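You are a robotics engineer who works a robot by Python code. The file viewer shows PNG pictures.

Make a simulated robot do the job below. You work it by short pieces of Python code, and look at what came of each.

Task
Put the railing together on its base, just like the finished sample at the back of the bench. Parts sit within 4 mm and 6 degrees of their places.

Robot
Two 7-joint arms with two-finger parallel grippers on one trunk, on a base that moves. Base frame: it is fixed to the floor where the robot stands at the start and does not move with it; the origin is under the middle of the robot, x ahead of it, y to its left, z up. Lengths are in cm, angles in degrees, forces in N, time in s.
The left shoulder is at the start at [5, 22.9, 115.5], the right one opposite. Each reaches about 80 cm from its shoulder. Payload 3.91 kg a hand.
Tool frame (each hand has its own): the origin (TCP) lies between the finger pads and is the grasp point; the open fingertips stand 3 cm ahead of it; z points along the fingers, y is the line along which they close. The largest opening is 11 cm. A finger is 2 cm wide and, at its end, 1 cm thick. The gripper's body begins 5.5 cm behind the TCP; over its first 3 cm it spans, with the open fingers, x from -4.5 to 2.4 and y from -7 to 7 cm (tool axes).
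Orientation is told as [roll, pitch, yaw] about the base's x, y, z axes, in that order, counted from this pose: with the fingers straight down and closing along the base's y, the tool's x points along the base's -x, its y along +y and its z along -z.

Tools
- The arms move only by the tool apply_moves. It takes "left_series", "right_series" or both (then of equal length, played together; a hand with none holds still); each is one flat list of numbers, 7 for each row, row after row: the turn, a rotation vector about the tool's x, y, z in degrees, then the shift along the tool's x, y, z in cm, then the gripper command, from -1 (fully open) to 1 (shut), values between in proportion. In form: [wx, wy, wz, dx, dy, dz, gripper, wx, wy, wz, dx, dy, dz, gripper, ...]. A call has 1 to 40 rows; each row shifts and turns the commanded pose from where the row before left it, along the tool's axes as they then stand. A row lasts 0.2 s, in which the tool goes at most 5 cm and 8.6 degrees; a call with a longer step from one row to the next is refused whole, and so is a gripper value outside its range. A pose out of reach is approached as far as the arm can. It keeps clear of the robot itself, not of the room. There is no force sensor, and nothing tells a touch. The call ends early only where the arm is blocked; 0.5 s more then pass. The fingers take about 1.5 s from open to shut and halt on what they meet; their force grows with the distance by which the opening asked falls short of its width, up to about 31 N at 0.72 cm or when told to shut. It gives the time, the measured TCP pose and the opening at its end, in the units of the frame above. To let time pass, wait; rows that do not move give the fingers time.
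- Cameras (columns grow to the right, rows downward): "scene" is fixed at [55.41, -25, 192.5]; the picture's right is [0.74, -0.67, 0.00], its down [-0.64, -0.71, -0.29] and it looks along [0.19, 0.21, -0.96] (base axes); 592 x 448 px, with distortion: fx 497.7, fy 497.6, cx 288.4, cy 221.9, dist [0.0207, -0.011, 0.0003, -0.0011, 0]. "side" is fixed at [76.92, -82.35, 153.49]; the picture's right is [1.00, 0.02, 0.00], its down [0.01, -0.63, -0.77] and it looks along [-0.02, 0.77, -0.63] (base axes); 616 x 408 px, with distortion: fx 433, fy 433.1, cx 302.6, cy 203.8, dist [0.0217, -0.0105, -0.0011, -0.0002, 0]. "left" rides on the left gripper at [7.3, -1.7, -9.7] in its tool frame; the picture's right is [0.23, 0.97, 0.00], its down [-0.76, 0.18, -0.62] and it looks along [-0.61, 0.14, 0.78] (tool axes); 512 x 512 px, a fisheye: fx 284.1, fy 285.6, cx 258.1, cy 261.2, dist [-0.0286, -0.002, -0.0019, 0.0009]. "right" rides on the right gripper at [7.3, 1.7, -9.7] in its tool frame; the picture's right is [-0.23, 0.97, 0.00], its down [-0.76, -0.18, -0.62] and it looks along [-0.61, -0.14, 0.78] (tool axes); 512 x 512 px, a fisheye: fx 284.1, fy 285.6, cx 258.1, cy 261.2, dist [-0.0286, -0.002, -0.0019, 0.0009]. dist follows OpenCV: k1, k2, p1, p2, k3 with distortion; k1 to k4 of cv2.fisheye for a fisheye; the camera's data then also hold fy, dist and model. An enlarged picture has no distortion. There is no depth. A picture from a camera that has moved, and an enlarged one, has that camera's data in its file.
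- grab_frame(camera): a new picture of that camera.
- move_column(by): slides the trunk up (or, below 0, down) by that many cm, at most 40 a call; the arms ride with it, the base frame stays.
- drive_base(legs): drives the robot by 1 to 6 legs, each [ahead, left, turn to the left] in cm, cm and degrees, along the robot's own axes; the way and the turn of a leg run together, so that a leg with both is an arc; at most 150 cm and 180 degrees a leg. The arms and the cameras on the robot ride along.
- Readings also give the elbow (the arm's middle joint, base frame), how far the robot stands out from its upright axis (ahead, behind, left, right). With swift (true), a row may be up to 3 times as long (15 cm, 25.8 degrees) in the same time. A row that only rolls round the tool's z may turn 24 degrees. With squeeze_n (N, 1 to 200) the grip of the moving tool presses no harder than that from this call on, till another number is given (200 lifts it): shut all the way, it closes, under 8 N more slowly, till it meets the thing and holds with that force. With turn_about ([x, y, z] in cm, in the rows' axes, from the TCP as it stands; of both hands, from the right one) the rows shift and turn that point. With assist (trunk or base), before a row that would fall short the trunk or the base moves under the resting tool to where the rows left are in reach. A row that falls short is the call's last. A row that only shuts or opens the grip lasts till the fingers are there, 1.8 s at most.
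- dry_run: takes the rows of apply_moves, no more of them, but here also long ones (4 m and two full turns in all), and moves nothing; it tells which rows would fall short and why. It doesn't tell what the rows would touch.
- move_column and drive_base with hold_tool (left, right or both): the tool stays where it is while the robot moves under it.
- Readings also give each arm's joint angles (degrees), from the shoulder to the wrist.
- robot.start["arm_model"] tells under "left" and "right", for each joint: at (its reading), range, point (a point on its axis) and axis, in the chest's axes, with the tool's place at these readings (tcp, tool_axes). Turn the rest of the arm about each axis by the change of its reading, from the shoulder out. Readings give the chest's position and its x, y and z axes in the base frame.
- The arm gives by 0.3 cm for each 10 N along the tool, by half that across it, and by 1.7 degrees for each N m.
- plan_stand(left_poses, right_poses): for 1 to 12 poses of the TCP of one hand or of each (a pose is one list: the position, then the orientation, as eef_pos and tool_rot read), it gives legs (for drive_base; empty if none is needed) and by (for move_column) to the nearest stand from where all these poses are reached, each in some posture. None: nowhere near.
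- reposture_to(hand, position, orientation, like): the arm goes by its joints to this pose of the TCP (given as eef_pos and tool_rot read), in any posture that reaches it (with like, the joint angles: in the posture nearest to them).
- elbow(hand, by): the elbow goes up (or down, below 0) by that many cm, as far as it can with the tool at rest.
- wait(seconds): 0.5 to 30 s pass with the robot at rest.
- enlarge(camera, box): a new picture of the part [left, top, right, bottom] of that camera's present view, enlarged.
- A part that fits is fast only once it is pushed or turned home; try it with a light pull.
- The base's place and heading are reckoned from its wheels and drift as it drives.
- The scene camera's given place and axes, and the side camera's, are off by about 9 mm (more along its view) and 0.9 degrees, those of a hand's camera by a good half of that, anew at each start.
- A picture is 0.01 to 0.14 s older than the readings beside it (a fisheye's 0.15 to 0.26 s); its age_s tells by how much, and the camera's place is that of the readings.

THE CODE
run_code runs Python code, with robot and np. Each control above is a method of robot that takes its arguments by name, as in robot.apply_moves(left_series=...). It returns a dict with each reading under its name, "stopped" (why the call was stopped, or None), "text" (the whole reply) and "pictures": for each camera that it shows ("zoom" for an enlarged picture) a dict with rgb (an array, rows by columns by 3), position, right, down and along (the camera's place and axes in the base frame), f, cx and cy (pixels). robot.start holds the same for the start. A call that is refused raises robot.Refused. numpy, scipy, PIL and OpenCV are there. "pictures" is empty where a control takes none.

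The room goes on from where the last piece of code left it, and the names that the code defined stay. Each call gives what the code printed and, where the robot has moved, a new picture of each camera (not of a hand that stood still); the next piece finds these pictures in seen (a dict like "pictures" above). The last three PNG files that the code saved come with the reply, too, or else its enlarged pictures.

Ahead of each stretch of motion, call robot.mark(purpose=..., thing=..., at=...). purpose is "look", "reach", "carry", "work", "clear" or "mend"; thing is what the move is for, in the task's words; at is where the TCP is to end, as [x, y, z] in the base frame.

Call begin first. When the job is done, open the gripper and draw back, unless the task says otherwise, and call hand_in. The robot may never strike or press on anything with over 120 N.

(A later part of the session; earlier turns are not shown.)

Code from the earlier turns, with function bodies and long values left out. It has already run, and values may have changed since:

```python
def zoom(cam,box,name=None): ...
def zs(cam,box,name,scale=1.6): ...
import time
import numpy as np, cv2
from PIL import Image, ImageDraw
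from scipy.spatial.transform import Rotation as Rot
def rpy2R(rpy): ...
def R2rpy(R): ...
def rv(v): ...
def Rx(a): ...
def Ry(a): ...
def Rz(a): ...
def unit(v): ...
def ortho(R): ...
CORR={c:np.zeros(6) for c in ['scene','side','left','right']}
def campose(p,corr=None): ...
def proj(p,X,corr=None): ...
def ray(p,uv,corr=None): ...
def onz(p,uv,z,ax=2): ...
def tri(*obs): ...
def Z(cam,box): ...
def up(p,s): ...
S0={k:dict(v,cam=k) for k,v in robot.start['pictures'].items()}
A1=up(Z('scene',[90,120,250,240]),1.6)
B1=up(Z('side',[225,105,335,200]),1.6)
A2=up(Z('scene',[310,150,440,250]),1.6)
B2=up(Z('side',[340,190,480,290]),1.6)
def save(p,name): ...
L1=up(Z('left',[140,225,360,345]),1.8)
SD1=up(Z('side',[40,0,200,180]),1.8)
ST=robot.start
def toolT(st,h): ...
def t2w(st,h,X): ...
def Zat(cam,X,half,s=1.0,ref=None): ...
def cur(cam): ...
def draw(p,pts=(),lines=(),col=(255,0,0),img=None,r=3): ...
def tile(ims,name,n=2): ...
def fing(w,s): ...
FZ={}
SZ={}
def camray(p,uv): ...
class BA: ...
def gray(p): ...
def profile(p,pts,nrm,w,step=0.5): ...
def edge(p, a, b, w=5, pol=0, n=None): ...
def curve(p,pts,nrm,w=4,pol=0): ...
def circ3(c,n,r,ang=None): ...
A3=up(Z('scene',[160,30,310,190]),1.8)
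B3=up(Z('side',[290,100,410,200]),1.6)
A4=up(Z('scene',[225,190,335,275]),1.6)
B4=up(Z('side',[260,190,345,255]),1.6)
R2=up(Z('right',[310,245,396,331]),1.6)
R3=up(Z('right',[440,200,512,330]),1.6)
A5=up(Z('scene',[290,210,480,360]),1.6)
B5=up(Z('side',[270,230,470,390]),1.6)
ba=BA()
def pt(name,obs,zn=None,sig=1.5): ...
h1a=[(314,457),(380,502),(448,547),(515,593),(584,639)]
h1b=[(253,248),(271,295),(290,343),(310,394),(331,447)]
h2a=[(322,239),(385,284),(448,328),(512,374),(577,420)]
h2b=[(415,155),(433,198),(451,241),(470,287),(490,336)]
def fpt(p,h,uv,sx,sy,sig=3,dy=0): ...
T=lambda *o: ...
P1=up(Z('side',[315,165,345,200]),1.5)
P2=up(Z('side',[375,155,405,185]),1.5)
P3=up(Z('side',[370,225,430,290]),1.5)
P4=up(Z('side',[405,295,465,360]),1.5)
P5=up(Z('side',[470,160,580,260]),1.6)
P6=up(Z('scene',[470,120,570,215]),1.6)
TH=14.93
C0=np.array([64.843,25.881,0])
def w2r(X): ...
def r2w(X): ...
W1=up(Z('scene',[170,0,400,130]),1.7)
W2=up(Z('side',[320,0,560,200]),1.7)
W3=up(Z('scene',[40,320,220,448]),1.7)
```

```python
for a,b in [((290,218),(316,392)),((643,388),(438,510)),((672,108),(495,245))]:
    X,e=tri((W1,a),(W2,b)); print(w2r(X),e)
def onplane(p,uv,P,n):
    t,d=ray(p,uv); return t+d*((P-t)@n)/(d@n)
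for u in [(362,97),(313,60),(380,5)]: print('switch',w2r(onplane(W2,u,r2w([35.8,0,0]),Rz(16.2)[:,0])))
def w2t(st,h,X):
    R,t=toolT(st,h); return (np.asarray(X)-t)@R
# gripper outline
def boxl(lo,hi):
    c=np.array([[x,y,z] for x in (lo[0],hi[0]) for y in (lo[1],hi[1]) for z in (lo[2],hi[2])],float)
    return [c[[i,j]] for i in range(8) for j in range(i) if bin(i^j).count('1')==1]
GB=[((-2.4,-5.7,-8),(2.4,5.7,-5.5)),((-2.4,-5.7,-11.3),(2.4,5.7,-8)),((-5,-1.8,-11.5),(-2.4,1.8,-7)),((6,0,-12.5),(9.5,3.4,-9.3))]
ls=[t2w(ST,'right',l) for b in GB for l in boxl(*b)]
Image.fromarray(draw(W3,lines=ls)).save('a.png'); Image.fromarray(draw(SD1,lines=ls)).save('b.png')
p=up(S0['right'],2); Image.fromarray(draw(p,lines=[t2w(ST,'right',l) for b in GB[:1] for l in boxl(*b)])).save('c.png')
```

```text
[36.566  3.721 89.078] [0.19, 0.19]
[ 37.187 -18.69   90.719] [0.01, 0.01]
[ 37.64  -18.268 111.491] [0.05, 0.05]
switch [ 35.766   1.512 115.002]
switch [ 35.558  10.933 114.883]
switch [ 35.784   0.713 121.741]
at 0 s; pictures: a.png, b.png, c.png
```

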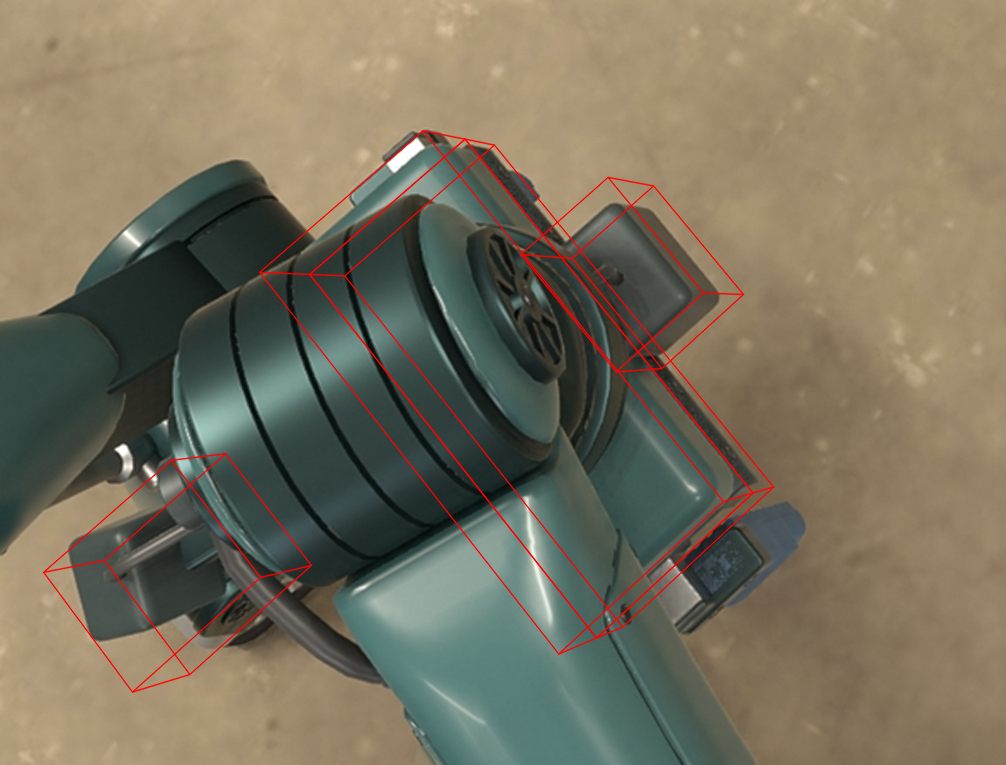

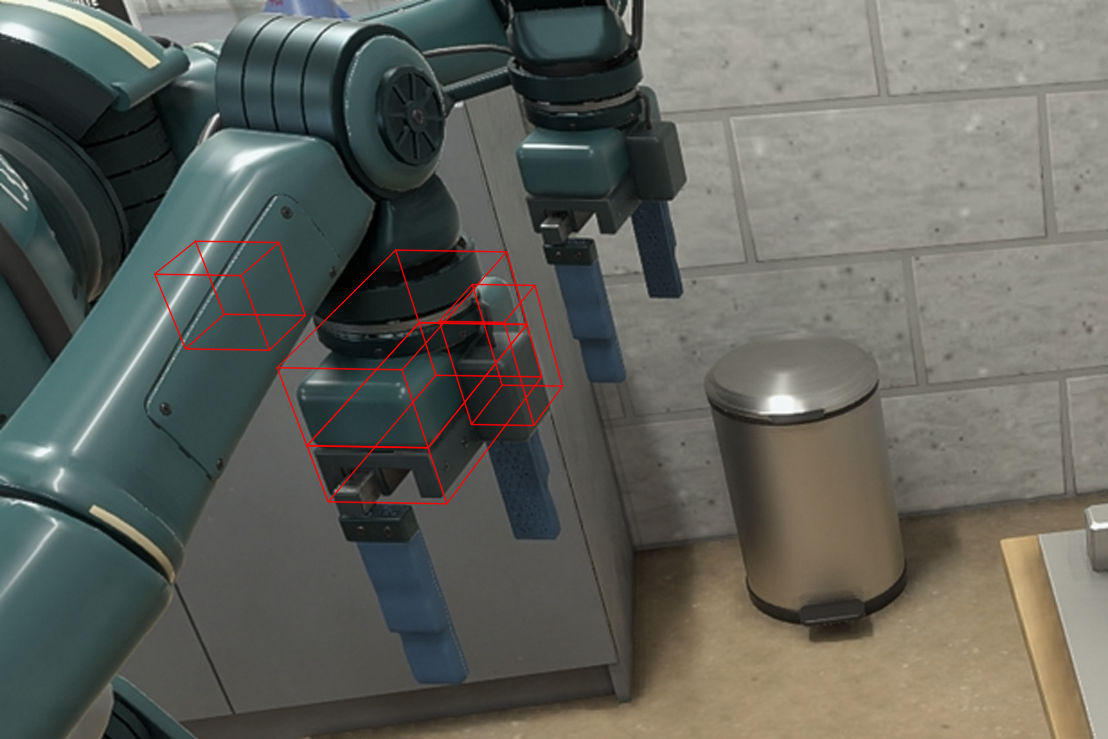

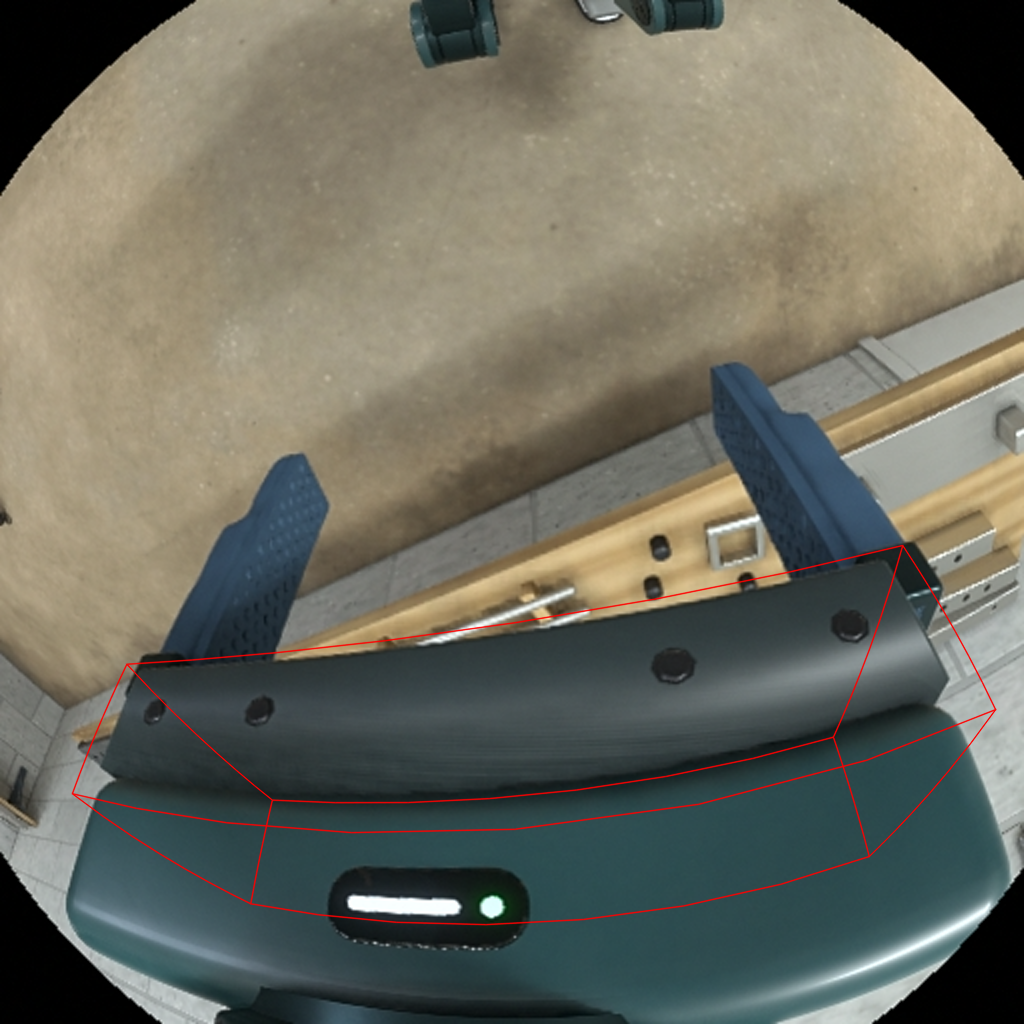

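```python
open('kin.py','w').write('''
AM=robot.start['arm_model']
def _rot(a,t):
    c,s=np.cos(t),np.sin(t); K=np.array([[0,-a[2],a[1]],[a[2],0,-a[0]],[-a[1],a[0],0]]); return np.eye(3)+s*K+(1-c)*K@K
_AX={h:unit(np.array(AM[h]['axis'])) for h in AM}; _PT={h:np.array(AM[h]['point']) for h in AM}
_TR={h:ortho(np.array(AM[h]['tool_axes']).T) for h in AM}; LIM=np.array(AM['left']['range'])
def fk(h,q):
    R=np.eye(3); t=np.zeros(3); P=[]; A=[]; dq=np.radians(np.array(q)-AM[h]['at'])
    for i in range(7):
        p=_PT[h][i]; P.append(R@p+t); A.append(R@_AX[h][i]); r=_rot(_AX[h][i],dq[i]); t=t+R@(p-r@p); R=R@r
    return R@_TR[h],R@np.array(AM[h]['tcp'])+t,np.array(P),np.array(A)
def ik(h,R,t,q0,it=60,mid=0.0):
    q=np.array(q0,float); m=LIM.mean(1); hw=(LIM[:,1]-LIM[:,0])/2
    for k in range(it):
        Rc,tc,P,A=fk(h,q); e=np.r_[t-tc,20*Rot.from_matrix(R@Rc.T).as_rotvec()]
        J=np.vstack([np.cross(A,tc-P).T,20*A.T]); x=(q-m)/hw
        W=np.ones(7)
        for rep in range(2):
            Jw=J*W; Ji=W[:,None]*(Jw.T@np.linalg.inv(Jw@Jw.T+1.0*np.eye(6))); d=Ji@e
            if mid and k<it-10: d=d+(np.eye(7)-Ji@J)@(-mid*x**7*W)
            bad=((q>=LIM[:,1]-1.01)&(d>0))|((q<=LIM[:,0]+1.01)&(d<0))
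            if not bad.any(): break
            W[bad]=0
        d=np.degrees(d); d*=min(1,15/np.abs(d).max()) if np.abs(d).max()>0 else 1
        q=np.clip(q+d,LIM[:,0]+1,LIM[:,1]-1)
        if not mid and np.linalg.norm(e)<.02: break
    Rc,tc,P,A=fk(h,q); e=np.r_[t-tc,20*Rot.from_matrix(R@Rc.T).as_rotvec()]
    return q,np.linalg.norm(e),P
def margin(q): return np.min(np.minimum(q-LIM[:,0],LIM[:,1]-q))
def TR(z,x):
    z=unit(z); x=np.asarray(x,float); x=unit(x-z*(x@z)); return np.stack([x,np.cross(z,x),z],1)
def interp(R1,t1,R2,t2,ds=3.5,da=7.):
    w=Rot.from_matrix(R1.T@R2).as_rotvec(); n=max(1,int(np.ceil(max(np.linalg.norm(t2-t1)/ds,np.degrees(np.linalg.norm(w))/da))))
    return [(R1@Rot.from_rotvec(w*k/n).as_matrix(),t1+(t2-t1)*k/n) for k in range(1,n+1)]
''')
exec(open('kin.py').read())
U,V_,Zz=np.eye(3)
def chestT(stand): # stand: u,v,heading(rel rail),z
    return Rz(stand[2]),np.array([stand[0],stand[1],stand[3]],float)
def track(h,stand,poses,q0,show=True,mid=.15):
    Rc,tc=chestT(stand); q=np.array(q0,float); out=[]
    R,t,_,_=fk(h,q); R=Rc@R; t=Rc@t+tc
    for name,R2,t2 in poses:
        worst=0
        for Ri,ti in interp(R,t,R2,np.array(t2,float),8,15): 
            q,e,P=ik(h,Rc.T@Ri,Rc.T@(ti-tc),q,it=22,mid=mid); worst=max(worst,e)
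        R,t=R2,np.array(t2,float); out.append((q,e))
        if show: print('  %-10s'%name,np.round(q).astype(int),'err %.1f worst %.1f marg %.0f'%(e,worst,margin(q)),'elbow',np.round(Rc@P[3]+tc).astype(int))
    return out
qL0=ST['left_joint angles']; qR0=ST['right_joint angles']
for n in ['h12','h22','cap0','cap1','cap2','cap3','cap4','pin1','pin2','hr0','hr1']: print(n,w2r(np.r_[ba.v[n],0])[:2],end='; ')
for g in [['colA%d'%i for i in range(4)],['colB%d'%i for i in range(4)],['pl%d'%i for i in range(4)],['pl%d'%i for i in range(4,8)]]:
    X=w2r(np.array([np.r_[ba.v[n],0] for n in g])); d=np.roll(X,-1,0)-X; a=(np.degrees(np.arctan2(d[:,1],d[:,0]))+45)%90-45
    print(g[0],X.mean(0)[:2],a,np.linalg.norm(d,axis=1))
print('robot now',w2r([0,0,0]))
print('rack',[w2r(onz(A5,u,82.1)) for u in [(545,552),(577,568),(563,594),(538,577),(692,290),(717,303),(335,87),(358,100)]])
print('rod',[w2r(onz(A5,u,81.75)) for u in [(90,331),(131,264),(171,198),(208,135),(245,73),(620,645),(650,660)]])
for stand in [(-35,-5,0,112),(-33,0,0,108),(-35,-10,0,108)]:
    print(stand)
    track('right',stand,[('pre',TR(-Zz,V_),[14.6,-5.5,95]),('post1',TR(-Zz,V_),[14.6,-5.5,83]),('up',TR(V_,Zz),[0,-11,104]),('set',TR(V_,Zz),[0,-11,95])],qR0)
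    track('left',stand,[('pre',TR(-Zz,-V_),[24.2,1.1,95]),('post2',TR(-Zz,-V_),[24.2,1.1,83]),('up',TR(-V_,Zz),[0,11,104]),('set',TR(-V_,Zz),[0,11,95])],qL0)
    track('left',stand,[('pre',TR(-Zz,V_),[24.2,1.1,95]),('post2',TR(-Zz,V_),[24.2,1.1,83]),('up',TR(-V_,-Zz),[0,11,104]),('set',TR(-V_,-Zz),[0,11,95])],qL0)
```

```text
h12 [14.613 -5.477]; h22 [24.184  1.088]; cap0 [ -2.702 -31.254]; cap1 [  2.259 -33.681]; cap2 [  6.989 -37.47 ]; cap3 [  7.845 -32.229]; cap4 [  7.135 -24.117]; pin1 [ 20.921 -44.184]; pin2 [ 20.874 -51.712]; hr0 [31.302 11.55 ]; hr1 [ 31.984 -10.46 ]; colA0 [  0.588 -23.972] [-9.047 -9.528 -9.603 -8.943] [4.112 4.062 4.154 4.102]
colB0 [ 21.222 -35.96 ] [-4.037 -3.883 -4.477 -4.187] [4.14  4.071 4.118 4.103]
pl0 [ 22.205 -62.88 ] [ 9.804 12.595 11.278 10.416] [3.87  3.783 4.014 3.881]
pl4 [ 19.312 -69.005] [-2.494  0.251 -1.411 -1.172] [3.811 3.802 3.905 3.872]
robot now [-69.322  -8.301   0.   ]
rack [array([ -0.271, -63.204,  82.1  ]), array([ -0.12 , -64.762,  82.1  ]), array([ -1.465, -64.776,  82.1  ]), array([ -1.41 , -63.468,  82.1  ]), array([ 13.942, -63.235,  82.1  ]), array([ 14.022, -64.503,  82.1  ]), array([ 13.508, -44.275,  82.1  ]), array([ 13.54 , -45.522,  82.1  ])]
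rod [array([ -2.667, -40.582,  81.75 ]), array([  1.046, -40.535,  81.75 ]), array([  4.755, -40.473,  81.75 ]), array([  8.324, -40.364,  81.75 ]), array([ 11.907, -40.28 ,  81.75 ]), array([ -1.996, -68.059,  81.75 ]), array([ -1.853, -69.501,  81.75 ])]
(-35, -5, 0, 112)
  pre        [ 102   10 -104   78  -76   81  -25] err 0.0 worst 0.0 marg 33 elbow [  0 -32 118]
  post1      [  88    9 -106   75  -88   74  -24] err 0.0 worst 0.0 marg 32 elbow [  1 -31 110]
  up         [ 44  61 -54 126 -32  33 -76] err 0.0 worst 0.0 marg 18 elbow [-18 -54 101]
  set        [ 31  56 -54 119 -32  37 -92] err 0.0 worst 0.0 marg 25 elbow [-20 -53  97]
  pre        [  97    7 -100   51  101  -87  133] err 0.0 worst 0.0 marg 28 elbow [  1  20 115]
  post2      [ 83   6 -99  47  92 -78 131] err 0.0 worst 0.0 marg 29 elbow [  1  19 108]
  up         [ 14  67 -19 121 153 -54 101] err 0.0 worst 0.0 marg 11 elbow [-25  46 100]
  set        [  0  46  -8 114 132 -68 102] err 0.0 worst 0.0 marg 30 elbow [-28  40  90]
  pre        [ 95   8 -97  51  98 -88 -47] err 0.0 worst 0.0 marg 27 elbow [  1  20 115]
  post2      [ 82   6 -97  47  90 -79 -49] err 0.0 worst 0.0 marg 29 elbow [  1  19 108]
  up         [ 12  65 -16 121 150 -55 -76] err 0.0 worst 0.0 marg 14 elbow [-25  46  99]
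  set        [  0  44  -6 114 130 -69 -76] err 0.0 worst 0.0 marg 30 elbow [-28  39  90]
(-33, 0, 0, 108)
  pre        [ 109   20 -104   89  -72   83  -25] err 0.0 worst 0.0 marg 32 elbow [  0 -32 117]
  post1      [  94   20 -106   89  -86   75  -22] err 0.0 worst 0.0 marg 40 elbow [  2 -32 110]
  up         [ 53  76 -58 131 -12  38 -87] err 0.0 worst 0.0 marg 13 elbow [-20 -53 103]
  set        [  40   72  -62  125  -13   40 -103] err 0.0 worst 0.0 marg 19 elbow [-20 -52 100]
  pre        [ 102    2 -101   50  106  -89  137] err 0.0 worst 0.0 marg 25 elbow [  2  22 114]
  post2      [  88    2 -101   50   96  -80  138] err 0.0 worst 0.0 marg 25 elbow [  3  22 107]
  up         [ 29  68 -30 131 150 -42 110] err 0.0 worst 0.0 marg 13 elbow [-20  51  98]
  set        [  6  52 -17 125 132 -53 108] err 0.0 worst 0.0 marg 19 elbow [-24  47  89]
  pre        [100   2 -97  50 102 -91 -42] err 0.0 worst 0.0 marg 24 elbow [  3  22 113]
  post2      [ 87   2 -98  50  93 -82 -42] err 0.0 worst 0.0 marg 25 elbow [  3  22 106]
  up         [ 24  63 -23 131 144 -45 -64] err 0.0 worst 0.0 marg 13 elbow [-20  50  95]
  set        [  4  48 -13 125 128 -57 -68] err 0.0 worst 0.0 marg 19 elbow [-24  45  87]
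(-35, -10, 0, 108)
  pre        [ 106    1 -103   68  -70   84  -26] err 0.0 worst 0.0 marg 24 elbow [  0 -32 116]
  post1      [  92    1 -105   68  -82   77  -24] err 0.0 worst 0.0 marg 24 elbow [  1 -31 109]
  up         [ 54  52 -58 128 -48  27 -55] err 0.0 worst 0.0 marg 16 elbow [-13 -56  97]
  set        [ 37  49 -56 123 -47  30 -73] err 0.0 worst 0.0 marg 21 elbow [-16 -55  92]
  pre        [ 102   15 -101   56  104  -90  130] err 0.0 worst 0.0 marg 25 elbow [  0  19 114]
  post2      [  89   15 -101   56   95  -80  131] err 0.0 worst 0.0 marg 35 elbow [  0  19 107]
  up         [  7  62   3 118 149 -67 113] err 0.0 worst 0.0 marg 15 elbow [-26  40  94]
  set        [ -1  43   7 113 133 -79 111] err 0.0 worst 0.0 marg 31 elbow [-28  34  86]
  pre        [100  15 -98  56 101 -91 -50] err 0.0 worst 0.0 marg 24 elbow [  0  19 113]
  post2      [ 88  15 -99  56  93 -81 -49] err 0.0 worst 0.0 marg 34 elbow [  0  19 107]
  up         [  7  62   3 118 149 -67 -67] err 0.0 worst 0.0 marg 15 elbow [-26  40  94]
  set        [  0  42   8 113 131 -80 -68] err 0.0 worst 0.0 marg 31 elbow [-28  34  85]
at 0 s; pictures: none, as the robot has not moved
```

```python
open('mov.py','w').write('''
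def gcmd(w): return float(np.clip(1-2*w/11.,-1,1))
def mkrows(R,t,poses,gs):
    rows=[]
    for (R2,t2),g in zip(poses,gs):
        rows.append(list(np.degrees(Rot.from_matrix(R.T@R2).as_rotvec()))+list(R.T@(t2-t))+[g]); R,t=R2,t2
    return np.array(rows)
def path(R,t,wps,blend=3.,vs=4.,va=7.5,n=None):
    # wps: (R,t[,speed]); corners rounded; eased at both ends
    P=[(R,np.array(t,float))]; cost=[]; 
    for w in wps:
        sp=w[2] if len(w)>2 else vs; R1,t1=P[-1]; R2,t2=w[0],np.array(w[1],float)
        if np.linalg.norm(t2-t1)<1e-6 and np.allclose(R1,R2): continue
        seg=interp(R1,t1,R2,t2,.1,.25); P+=seg; cost+=[sp]*len(seg)
    if len(P)==1: return [P[0]]*(n or 1)
    T=np.array([p[1] for p in P]); Q=Rot.from_matrix(np.array([p[0] for p in P])).as_quat()
    for i in range(1,len(Q)):
        if Q[i]@Q[i-1]<0: Q[i]*=-1
    k=int(min(blend/.1,len(T)-1))
    if k>1 and len(wps)>1:
        def sm(A):
            B=np.concatenate([2*A[0]-A[k:0:-1],A,2*A[-1]-A[-2:-k-2:-1]]); ker=np.hanning(2*k+1); ker/=ker.sum()
            return np.stack([np.convolve(B[:,j],ker,'valid') for j in range(A.shape[1])],1)
        T=sm(T); Q=unit(sm(Q))
    Rs=Rot.from_quat(Q); ds=np.linalg.norm(np.diff(T,axis=0),axis=1); da=np.degrees((Rs[:-1].inv()*Rs[1:]).magnitude())
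    cost=np.array(cost); dt=np.maximum(ds/cost,da/(va*np.minimum(1,cost/vs*1.6)))+1e-9; s=np.r_[0,np.cumsum(dt)]
    N=n or int(np.ceil(s[-1]+1.3)); v=np.ones(N)
    if N>=4: v[0]=.45; v[-1]=.35
    x=np.cumsum(v)/v.sum()*s[-1]; f=np.interp(x,s,np.arange(len(s))); out=[]
    for y in f:
        i=min(int(y),len(T)-2); a=y-i; out.append((Rot.from_quat(unit(Q[i]*(1-a)+Q[i+1]*a)).as_matrix(),T[i]*(1-a)+T[i+1]*a))
    return out
''')
exec(open('mov.py').read())
R,t=toolT(ST,'left')
ps=path(R,t,[(Rz(-90)@R,t+[10,0,0])]); rows=mkrows(R,t,ps,[-1]*len(ps)); print(rows)
d=robot.dry_run(left_series=[float(x) for x in rows.ravel()]); print(d)
print(robot.plan_stand(left_poses=[list(r2w([24.2,1.1,83]))+[0,0,105]],right_poses=[list(r2w([14.6,-5.5,83]))+[0,0,-75]]))
K1=up(Z('side',[0,150,200,408]),1.5); save(K1,'a.png')
K2=up(Z('left',[90,0,290,100]),1.5); save(K2,'b.png')
```

```text
[[-0.006  0.     3.164 -0.352  0.    -0.001 -1.   ]
 [-0.012 -0.     7.031 -0.78   0.043 -0.001 -1.   ]
 [-0.012  0.     7.031 -0.769  0.138 -0.001 -1.   ]
 [-0.012 -0.     7.031 -0.746  0.231 -0.001 -1.   ]
 [-0.012  0.     7.031 -0.712  0.321 -0.001 -1.   ]
 [-0.012  0.     7.031 -0.668  0.406 -0.001 -1.   ]
 [-0.012  0.     7.031 -0.613  0.484 -0.001 -1.   ]
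 [-0.012 -0.     7.031 -0.549  0.556 -0.001 -1.   ]
 [-0.012  0.     7.031 -0.477  0.619 -0.001 -1.   ]
 [-0.012 -0.     7.031 -0.398  0.673 -0.001 -1.   ]
 [-0.012 -0.     7.031 -0.312  0.716 -0.001 -1.   ]
 [-0.012  0.     7.031 -0.222  0.749 -0.    -1.   ]
 [-0.012  0.     7.031 -0.129  0.771 -0.    -1.   ]
 [-0.004 -0.     2.461 -0.012  0.273 -0.    -1.   ]]
{'stopped': None, 'text': 'every row is in reach', 'every row is in reach': '', 'pictures': {}}
{'stopped': None, 'text': 'legs: [[37.5, 22.5, 0.0]]\nby: 0.0', 'legs': [[37.5, 22.5, 0.0]], 'by': 0.0, 'pictures': {}}
at 0 s; pictures: scene, side, a.png, b.png
```

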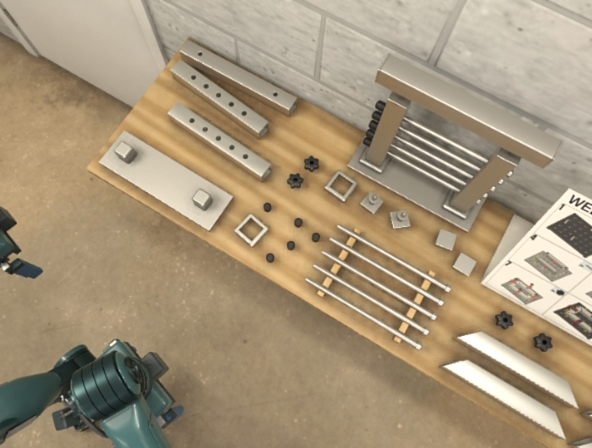

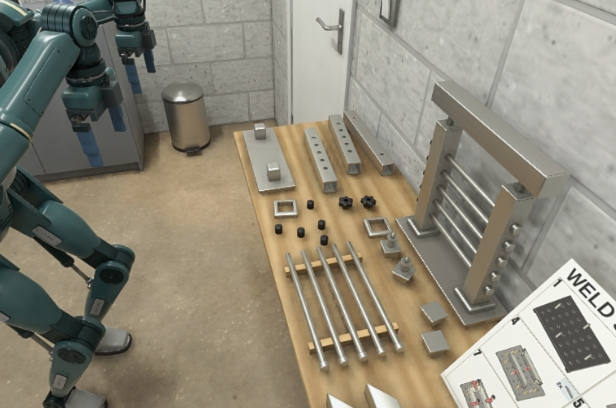

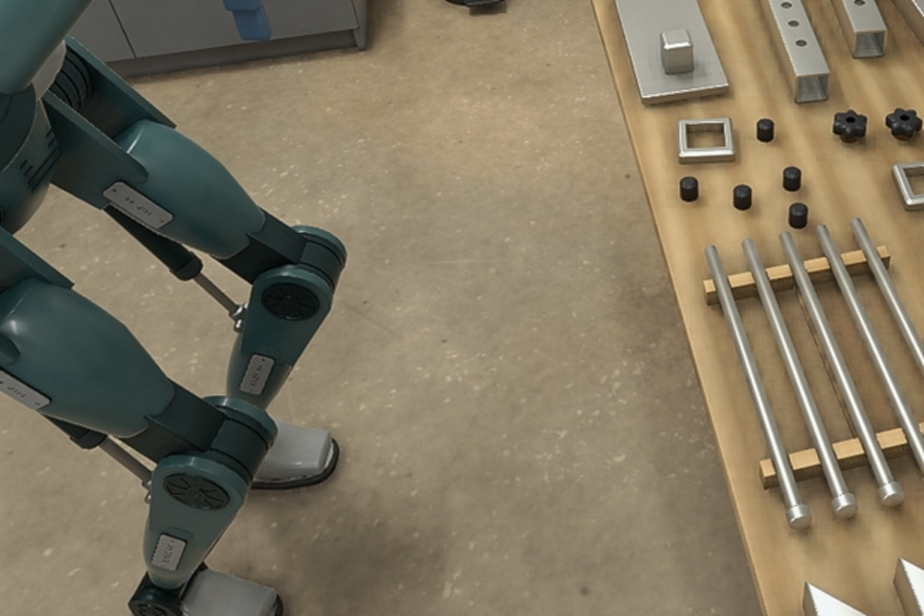

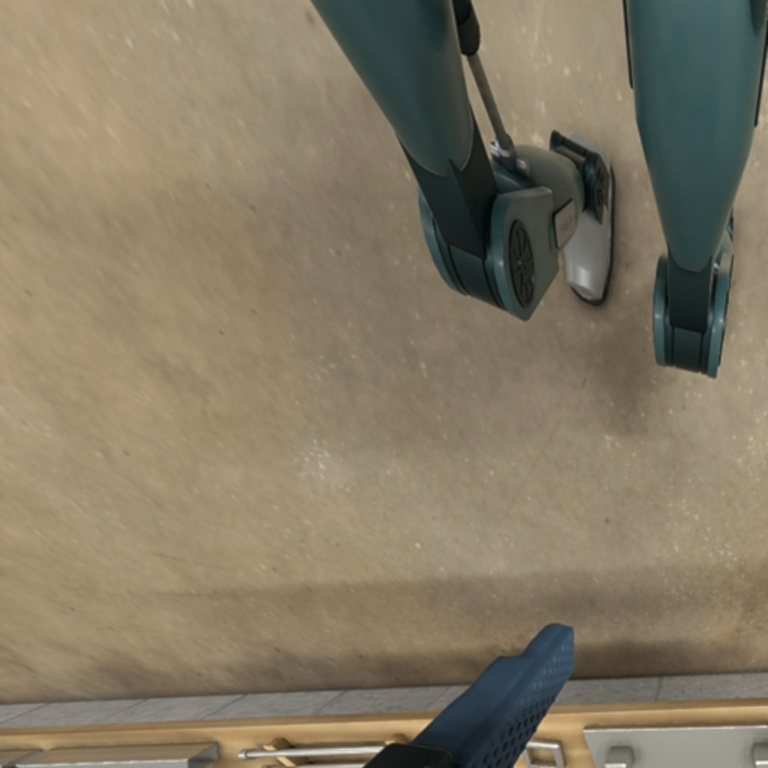

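```python
REF={}
spots={'spL':[0,11,84],'spR':[0,-11,84],'p1a':[14.2,3,83],'p1b':[15,-14,83],'p2a':[23.4,10,83],'p2b':[25,-7,83],'ra':[31.3,11,83],'rb':[32,-10,83],'colA':[.6,-24,81],'colB':[21.2,-36,81],'caps':[3,-31,81],'sad':[21,-48,83],'plug':[21,-66,82],'tips':[4.5,-43,82],'heads':[5,-66,82],'sL':[31,-27,90],'sR':[32,-52,90],'sLt':[31,-27,108],'sRt':[32,-52,108]}
for n,X in spots.items():
    REF['scene',n]=Zat('scene',r2w(X),49,ref=S0['scene']); REF['side',n]=Zat('side',r2w(X),51,ref=S0['side'])
open('fit.py','w').write('''
class Meas:
    def __init__(s,ba): s.ba=ba; s.new=[]
    def _sig(s,p,X,px): return max(px*np.linalg.norm(np.asarray(X)-p['position'])/p['f'],0.006)
    def clip(s,p,A,B,t0,t1):
        H,W=p['rgb'].shape[:2]; ts=np.linspace(t0,t1,60); X=A+ts[:,None]*(B-A); u=proj(p,X,s.ba.v)
        R,t=campose(p,s.ba.v)
        ok=(u[:,0]>6)&(u[:,0]<W-7)&(u[:,1]>6)&(u[:,1]<H-7)&(((X-t)@R)[:,2]>.5)
        if ok.sum()<3: return None
        u=u[ok]
        return (u[0],u[-1]) if np.linalg.norm(u[0]-u[-1])>8 else None
    def line(s,p,fn,name='',w=4,t0=.1,t1=.9,px=.6,pol=0):
        A,B=fn(s.ba.v); c=s.clip(p,A,B,t0,t1)
        if c is None: return
        s.ba.ob('line',p,edge(p,c[0],c[1],w,pol),fn,s._sig(p,(A+B)/2,px),name); s.new.append(s.ba.obs[-1])
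    def cyl(s,p,fn,name='',w=4,t0=.1,t1=.9,px=.6,sides=(1,-1),out=None,pol=0):
        A,B,r=fn(s.ba.v); R,t=campose(p,s.ba.v); ax=unit(B-A); e=A-t; e=e-ax*(e@ax); D=np.linalg.norm(e); n=unit(np.cross(ax,e))
        if out is not None: sides=(1 if n@out>0 else -1,)
        for sg in sides:
            off=r*(sg*n*np.sqrt(1-(r/D)**2)-e/D*r/D); c=s.clip(p,A+off,B+off,t0,t1)
            if c is None: continue
            po=0
            if pol:
                d=c[1]-c[0]; M=A+(B-A)*(t0+t1)/2; po=pol*np.sign(np.array([d[1],-d[0]])@(proj(p,M+off,s.ba.v)-proj(p,M,s.ba.v)))
            s.ba.ob('cyl',p,edge(p,c[0],c[1],w,po),fn,s._sig(p,(A+B)/2,px),name); s.new.append(s.ba.obs[-1])
    def circ(s,p,fn,name='',w=3,px=1.,ang=None,pol=0,side=0,n=16):
        c,nr,r=fn(s.ba.v); ang=np.arange(n)*360/n if ang is None else np.asarray(ang,float)
        X=circ3(c,nr,r,ang); u=proj(p,X,s.ba.v); tn=unit(proj(p,circ3(c,nr,r,ang+1),s.ba.v)-u); N=np.stack([tn[:,1],-tn[:,0]],1)
        uc=proj(p,c,s.ba.v); N*=np.sign(np.sum(N*(u-uc),1))[:,None]
        H,W=p['rgb'].shape[:2]; ok=(u[:,0]>6)&(u[:,0]<W-7)&(u[:,1]>6)&(u[:,1]<H-7)
        if side:  # half of the rim that faces (+1) or turns from (-1) the camera
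            t=campose(p,s.ba.v)[1]; ok&=side*((X-c)@(t-c))>0
        if ok.sum()<3: return
        e,_=curve(p,u[ok],N[ok],w,pol); s.ba.ob('circ',p,e,fn,s._sig(p,c,px),name); s.new.append(s.ba.obs[-1])
    def img(s,p,sc=1,model=True):
        q=up(p,sc) if sc!=1 else p; im=q['rgb'].copy(); c={}
        for o in s.ba.obs:
            if o['p'] is not p: continue
            r=np.abs(s.ba.res1(o,s.ba.v,c)/o['sig']); u=(o['uv']+.5)*sc-.5
            if o['kind'] in('line','cyl'):
                cv2.polylines(im,[np.round(u*16).astype(np.int32)],False,(255,0,0) if r.max()>2.5 else (0,255,0),1,cv2.LINE_AA,4)
            else:
                for x,y in zip(u,np.resize(r,len(u))): cv2.circle(im,(int(x[0]*16),int(x[1]*16)),16,(255,0,0) if y>2.5 else (0,255,0),-1,cv2.LINE_AA,4)
        return im
def RT(R,t): return (np.asarray(R,float),np.asarray(t,float))
def ap(T,X): return np.asarray(X,float)@T[0].T+T[1]
def mul(A,B): return (A[0]@B[0],A[0]@B[1]+A[1])
def inv(A): return (A[0].T,-A[0].T@A[1])
def T6(x): return (rv(x[:3]),np.asarray(x[3:],float))
''')
exec(open('fit.py').read())
RW=(Rz(TH),C0)
def flat(V,n): x=V[n]; return mul(RW,(Rz(x[2]),np.array([x[0],x[1],V['zt'][0]])))
ba.add('zt',79.83,1); 
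ba.add('post1',[14.61,-5.48,-3.25]); ba.add('post2',[24.18,1.09,-5.4]); ba.add('rail',[31.64,.55,1.77])
ba.add('tube',[1.97,0.2,0.2],np.array([.1,.1,.03])); ba.add('plen',[14,14,14,14],.3); ba.add('rlen',[16,16],.3); ba.add('hole',[4,.64,11,.55],.2)
m=Meas(ba)
def tube_obs(m,p,Tf,lens,holes,w=4):
    V=m.ba.v; T=Tf(V); cam=ap(inv(T),campose(p,V)[1]); hs=V['tube'][0]
    for y,rf in holes: m.circ(p,lambda V,y=y,rf=rf:(ap(Tf(V),[0,y(V),2*V['tube'][0]]),Tf(V)[0][:,2],rf(V)),'hole',w=3,pol=1,px=1.2,n=12)
    for k,sg in enumerate((1,-1)):
        m.line(p,lambda V,k=k,sg=sg:ap(Tf(V),[[-1.6,sg*lens(V)[k],2*V['tube'][0]],[1.6,sg*lens(V)[k],2*V['tube'][0]]]),'end',w=w)
    if cam[1]<-60:
        def inner(V,i):
            a=V['tube'][0]-V['tube'][1]; c=np.array([[-a,0,-a],[a,0,-a],[a,0,a],[-a,0,a],[-a,0,-a]])+[0,-lens(V)[1],V['tube'][0]]; return ap(Tf(V),c[i:i+2])
        for i in range(4): m.line(p,lambda V,i=i:inner(V,i),'inner',w=2)
    def far(V):
        a,_,rc=V['tube']; X=ap(Tf(V),[[a-rc,-14,2*a-rc],[a-rc,14,2*a-rc]]); return X[0],X[1],rc
    m.cyl(p,far,'far',w=w,out=T[0]@[1,0,1],t0=.03,t1=.97)
for c in ['scene','side']:
    for k,(n,pre) in enumerate([('post1','p1'),('post2','p2')]):
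        for e in 'ab':
            tube_obs(m,REF[c,pre+e],lambda V,n=n:flat(V,n),lambda V,k=k:V['plen'][2*k:2*k+2],[(lambda V,j=j:j*V['hole'][0],lambda V:V['hole'][1]) for j in range(-2,3)])
    for e in 'ab': tube_obs(m,REF[c,'r'+e],lambda V:flat(V,'rail'),lambda V:V['rlen'],[(lambda V,j=j:j*V['hole'][2],lambda V:V['hole'][3]) for j in (-1,1)])
t0=time.time(); ba.solve(free=['zt','post1','post2','rail','tube','plen','rlen','hole'],obs=m.new); print(time.time()-t0)
ba.show('zt','post1','post2','rail','tube','plen','rlen','hole')
tile([m.img(REF[c,n]) for n in ['p1a','p1b','rb'] for c in ['scene','side']],'a.png')
```

```text
cost 198.7 n 573 it 4
3.2112197875976562
zt [79.868] +- [0.02]
post1 [14.591 -5.509 -3.171] +- [0.006 0.008 0.037]
post2 [24.151  1.019 -5.414] +- [0.007 0.009 0.038]
rail [31.579  0.475  1.707] +- [0.01  0.015 0.043]
tube [1.942 0.189 0.16 ] +- [0.01  0.014 0.026]
plen [14.002 14.004 13.991 13.999] +- [0.02  0.015 0.021 0.016]
rlen [16.227 16.005] +- [0.027 0.02 ]
hole [ 4.002  0.643 11.005  0.553] +- [0.004 0.003 0.014 0.01 ]
at 0 s; pictures: a.png
```

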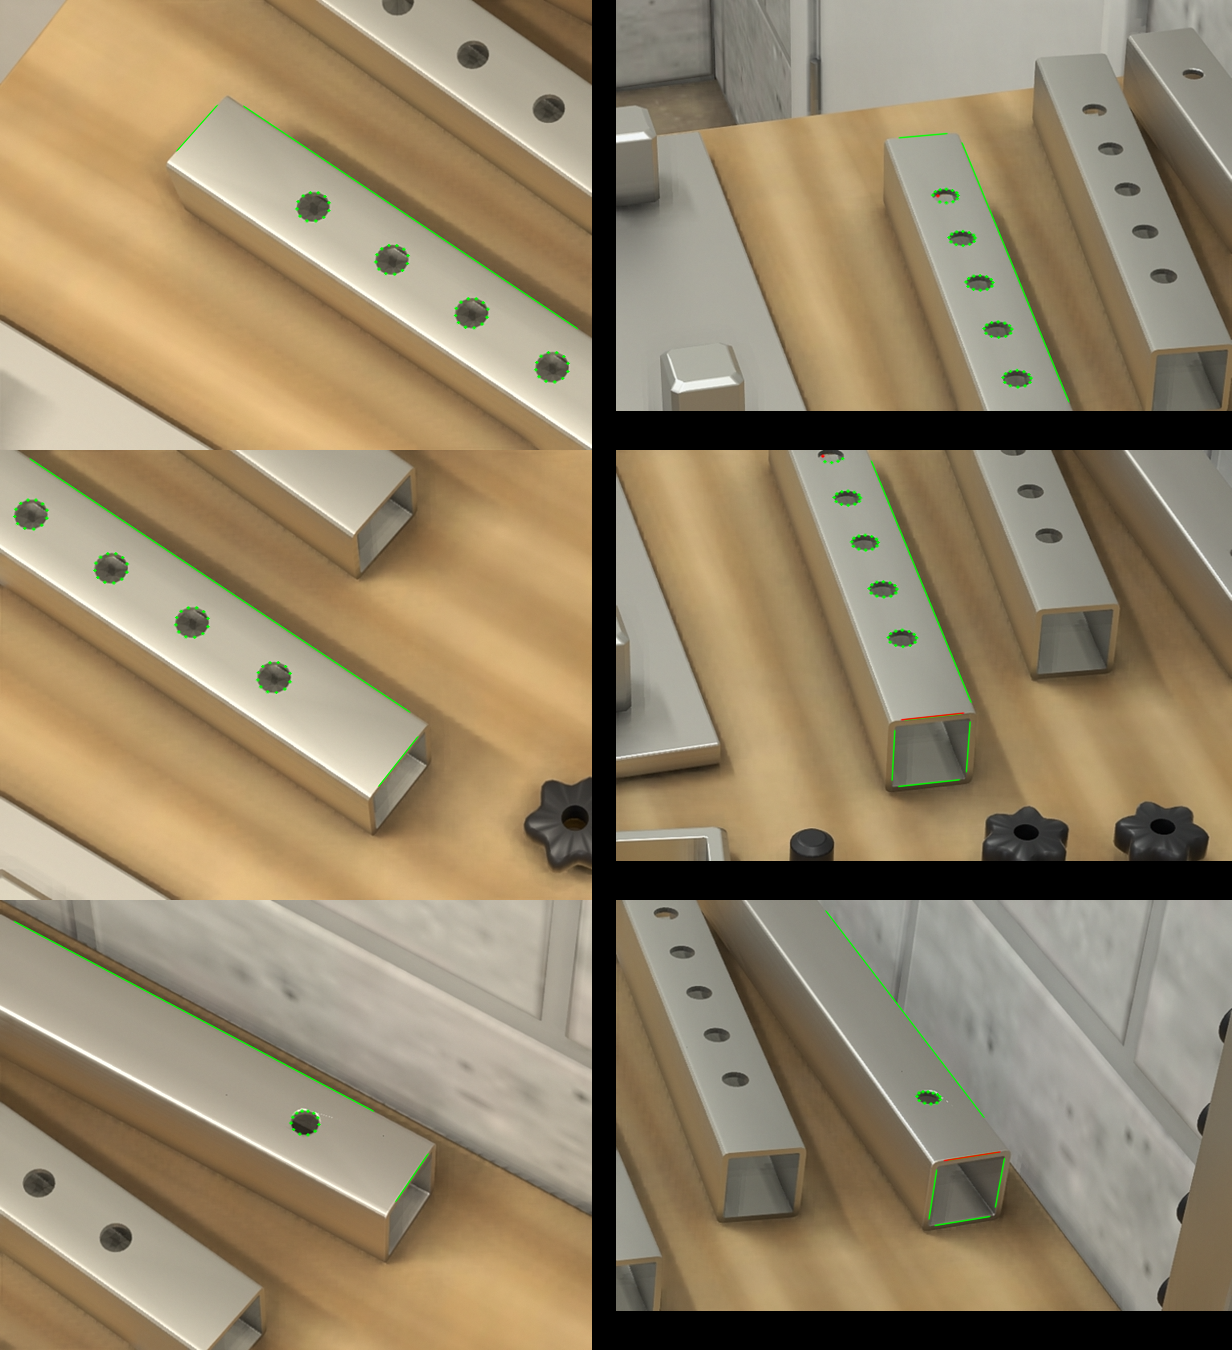

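```python
def prune(ba,obs,th=3.):
    c={}; bad=[]
    for o in obs:
        if o['kind']=='con': continue
        r=np.abs(ba.res1(o,ba.v,c)/o['sig'])
        if o['kind']=='circ':
            k=r<th
            if k.sum()>=3: o['uv']=o['uv'][k]; o['d']=o['d'][k]
            else: bad.append(o)
        elif r.max()>th: bad.append(o)
    ids={id(o) for o in bad}; ba.obs=[o for o in ba.obs if id(o) not in ids]; obs[:]=[o for o in obs if id(o) not in ids]
    return [o['name'] for o in bad]
print(prune(ba,m.new,2.5)); OB_tube=m.new
ba.add('colA',[.588,-23.972,-9.28]); ba.add('colB',[21.222,-35.96,-4.15]); ba.add('col',[2.055,1.38,2.95],.3)
def sq(a,z,i,b=None):
    b=a if b is None else b; c=np.array([[a,-b,z],[a,b,z]]); return c@Rz(90*i).T
m=Meas(ba)
def collar_obs(m,p,Tf,w=3,which=range(4)):
    for i in which: m.line(p,lambda V,i=i:ap(Tf(V),sq(V['col'][0],V['col'][1],i)),'colin%d'%i,w=w)
for n in ['colA','colB']:
    for c in ['scene','side']: collar_obs(m,REF[c,n],lambda V,n=n:flat(V,n))
ba.add('cap',[.9,2.03,1.7,.55],.3)
caps0=[w2r(np.r_[ba.v['cap%d'%i],0]) for i in range(5)]
def cap_obs(m,p,Tf,w=3,bottom=True):
    m.cyl(p,lambda V:(ap(Tf(V),[0,0,0]),ap(Tf(V),[0,0,V['cap'][2]]),V['cap'][0]),'capside',w=w,pol=1,px=1)
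    if bottom: m.circ(p,lambda V:(ap(Tf(V),[0,0,0]),Tf(V)[0][:,2],V['cap'][0]),'capbot',w=w,pol=1,side=1,px=1.5)
    m.circ(p,lambda V:(ap(Tf(V),[0,0,V['cap'][2]]),Tf(V)[0][:,2],V['cap'][0]),'capsh',w=w,pol=1,side=-1,px=1.5)
for i in range(5):
    ba.add('C%d'%i,np.r_[caps0[i][:2],0],np.array([1e3,1e3,1e-3]))
    for c in ['scene','side']: cap_obs(m,REF[c,'caps'],lambda V,i=i:flat(V,'C%d'%i))
# rods: tip position, yaw
ba.add('rod',[.5,1.88,27.6,.8,.9],.3)
def rodT(V,i): x=V['rod%d'%i]; return mul(RW,(Rz(x[2]),np.array([x[0],x[1],V['zt'][0]+V['rod'][1]])))
for i,(a,b) in enumerate([(-2.62,-40.58),(1.03,-40.52),(4.68,-40.45),(8.3,-40.36),(11.92,-40.28)]):
    ba.add('rod%d'%i,[a,b,1.35],np.array([1e3,.3,1e3]))
    for c in ['scene','side']:
        for n,(t0_,t1_) in [('tips',(.01,.12)),('tips',(.22,.4)),('heads',(.6,.78)),('heads',(.9,.98))]:
            m.cyl(REF[c,n],lambda V,i=i:(ap(rodT(V,i),[0,0,0]),ap(rodT(V,i),[0,-27.6,0]),V['rod'][0]),'rod',w=4,t0=t0_,t1=t1_,px=1.2)
fr=['colA','colB','col','cap','rod']+['C%d'%i for i in range(5)]+['rod%d'%i for i in range(5)]
ba.solve(free=fr,obs=m.new); ba.show(*fr)
tile([m.img(REF[c,n]) for n in ['colA','tips','heads'] for c in ['scene','side']],'a.png')
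tile([m.img(REF[c,n],1.5) for n in ['caps','spR'] for c in ['scene','side']],'b.png')
```

```text
['inner', 'inner', 'end', 'inner']
cost 677.9 n 430 it 10
colA [  0.591 -23.942  -9.125] +- [0.01  0.013 0.236]
colB [ 21.186 -35.928  -4.584] +- [0.012 0.012 0.24 ]
col [2.067 1.314 2.95 ] +- [0.005 0.018 0.3  ]
cap [0.937 2.03  1.763 0.55 ] +- [0.005 0.3   0.021 0.3  ]
rod [ 0.563  1.785 27.6    0.8    0.9  ] +- [0.004 0.125 0.3   0.3   0.3  ]
C0 [ -2.693 -31.269  -0.   ] +- [0.013 0.018 0.001]
C1 [  2.283 -33.705  -0.   ] +- [0.013 0.015 0.001]
C2 [  7.013 -37.499  -0.   ] +- [0.013 0.014 0.001]
C3 [  7.86  -32.227  -0.   ] +- [0.013 0.015 0.001]
C4 [  7.14  -24.142  -0.   ] +- [0.014 0.016 0.001]
rod0 [ -2.564 -40.58    1.34 ] +- [0.029 0.3   0.057]
rod1 [  1.035 -40.52    1.375] +- [0.034 0.3   0.053]
rod2 [  4.725 -40.45    1.354] +- [0.039 0.3   0.054]
rod3 [  8.332 -40.36    1.367] +- [0.043 0.3   0.055]
rod4 [ 12.077 -40.28    1.169] +- [0.052 0.3   0.081]
at 0 s; pictures: a.png, b.png
```

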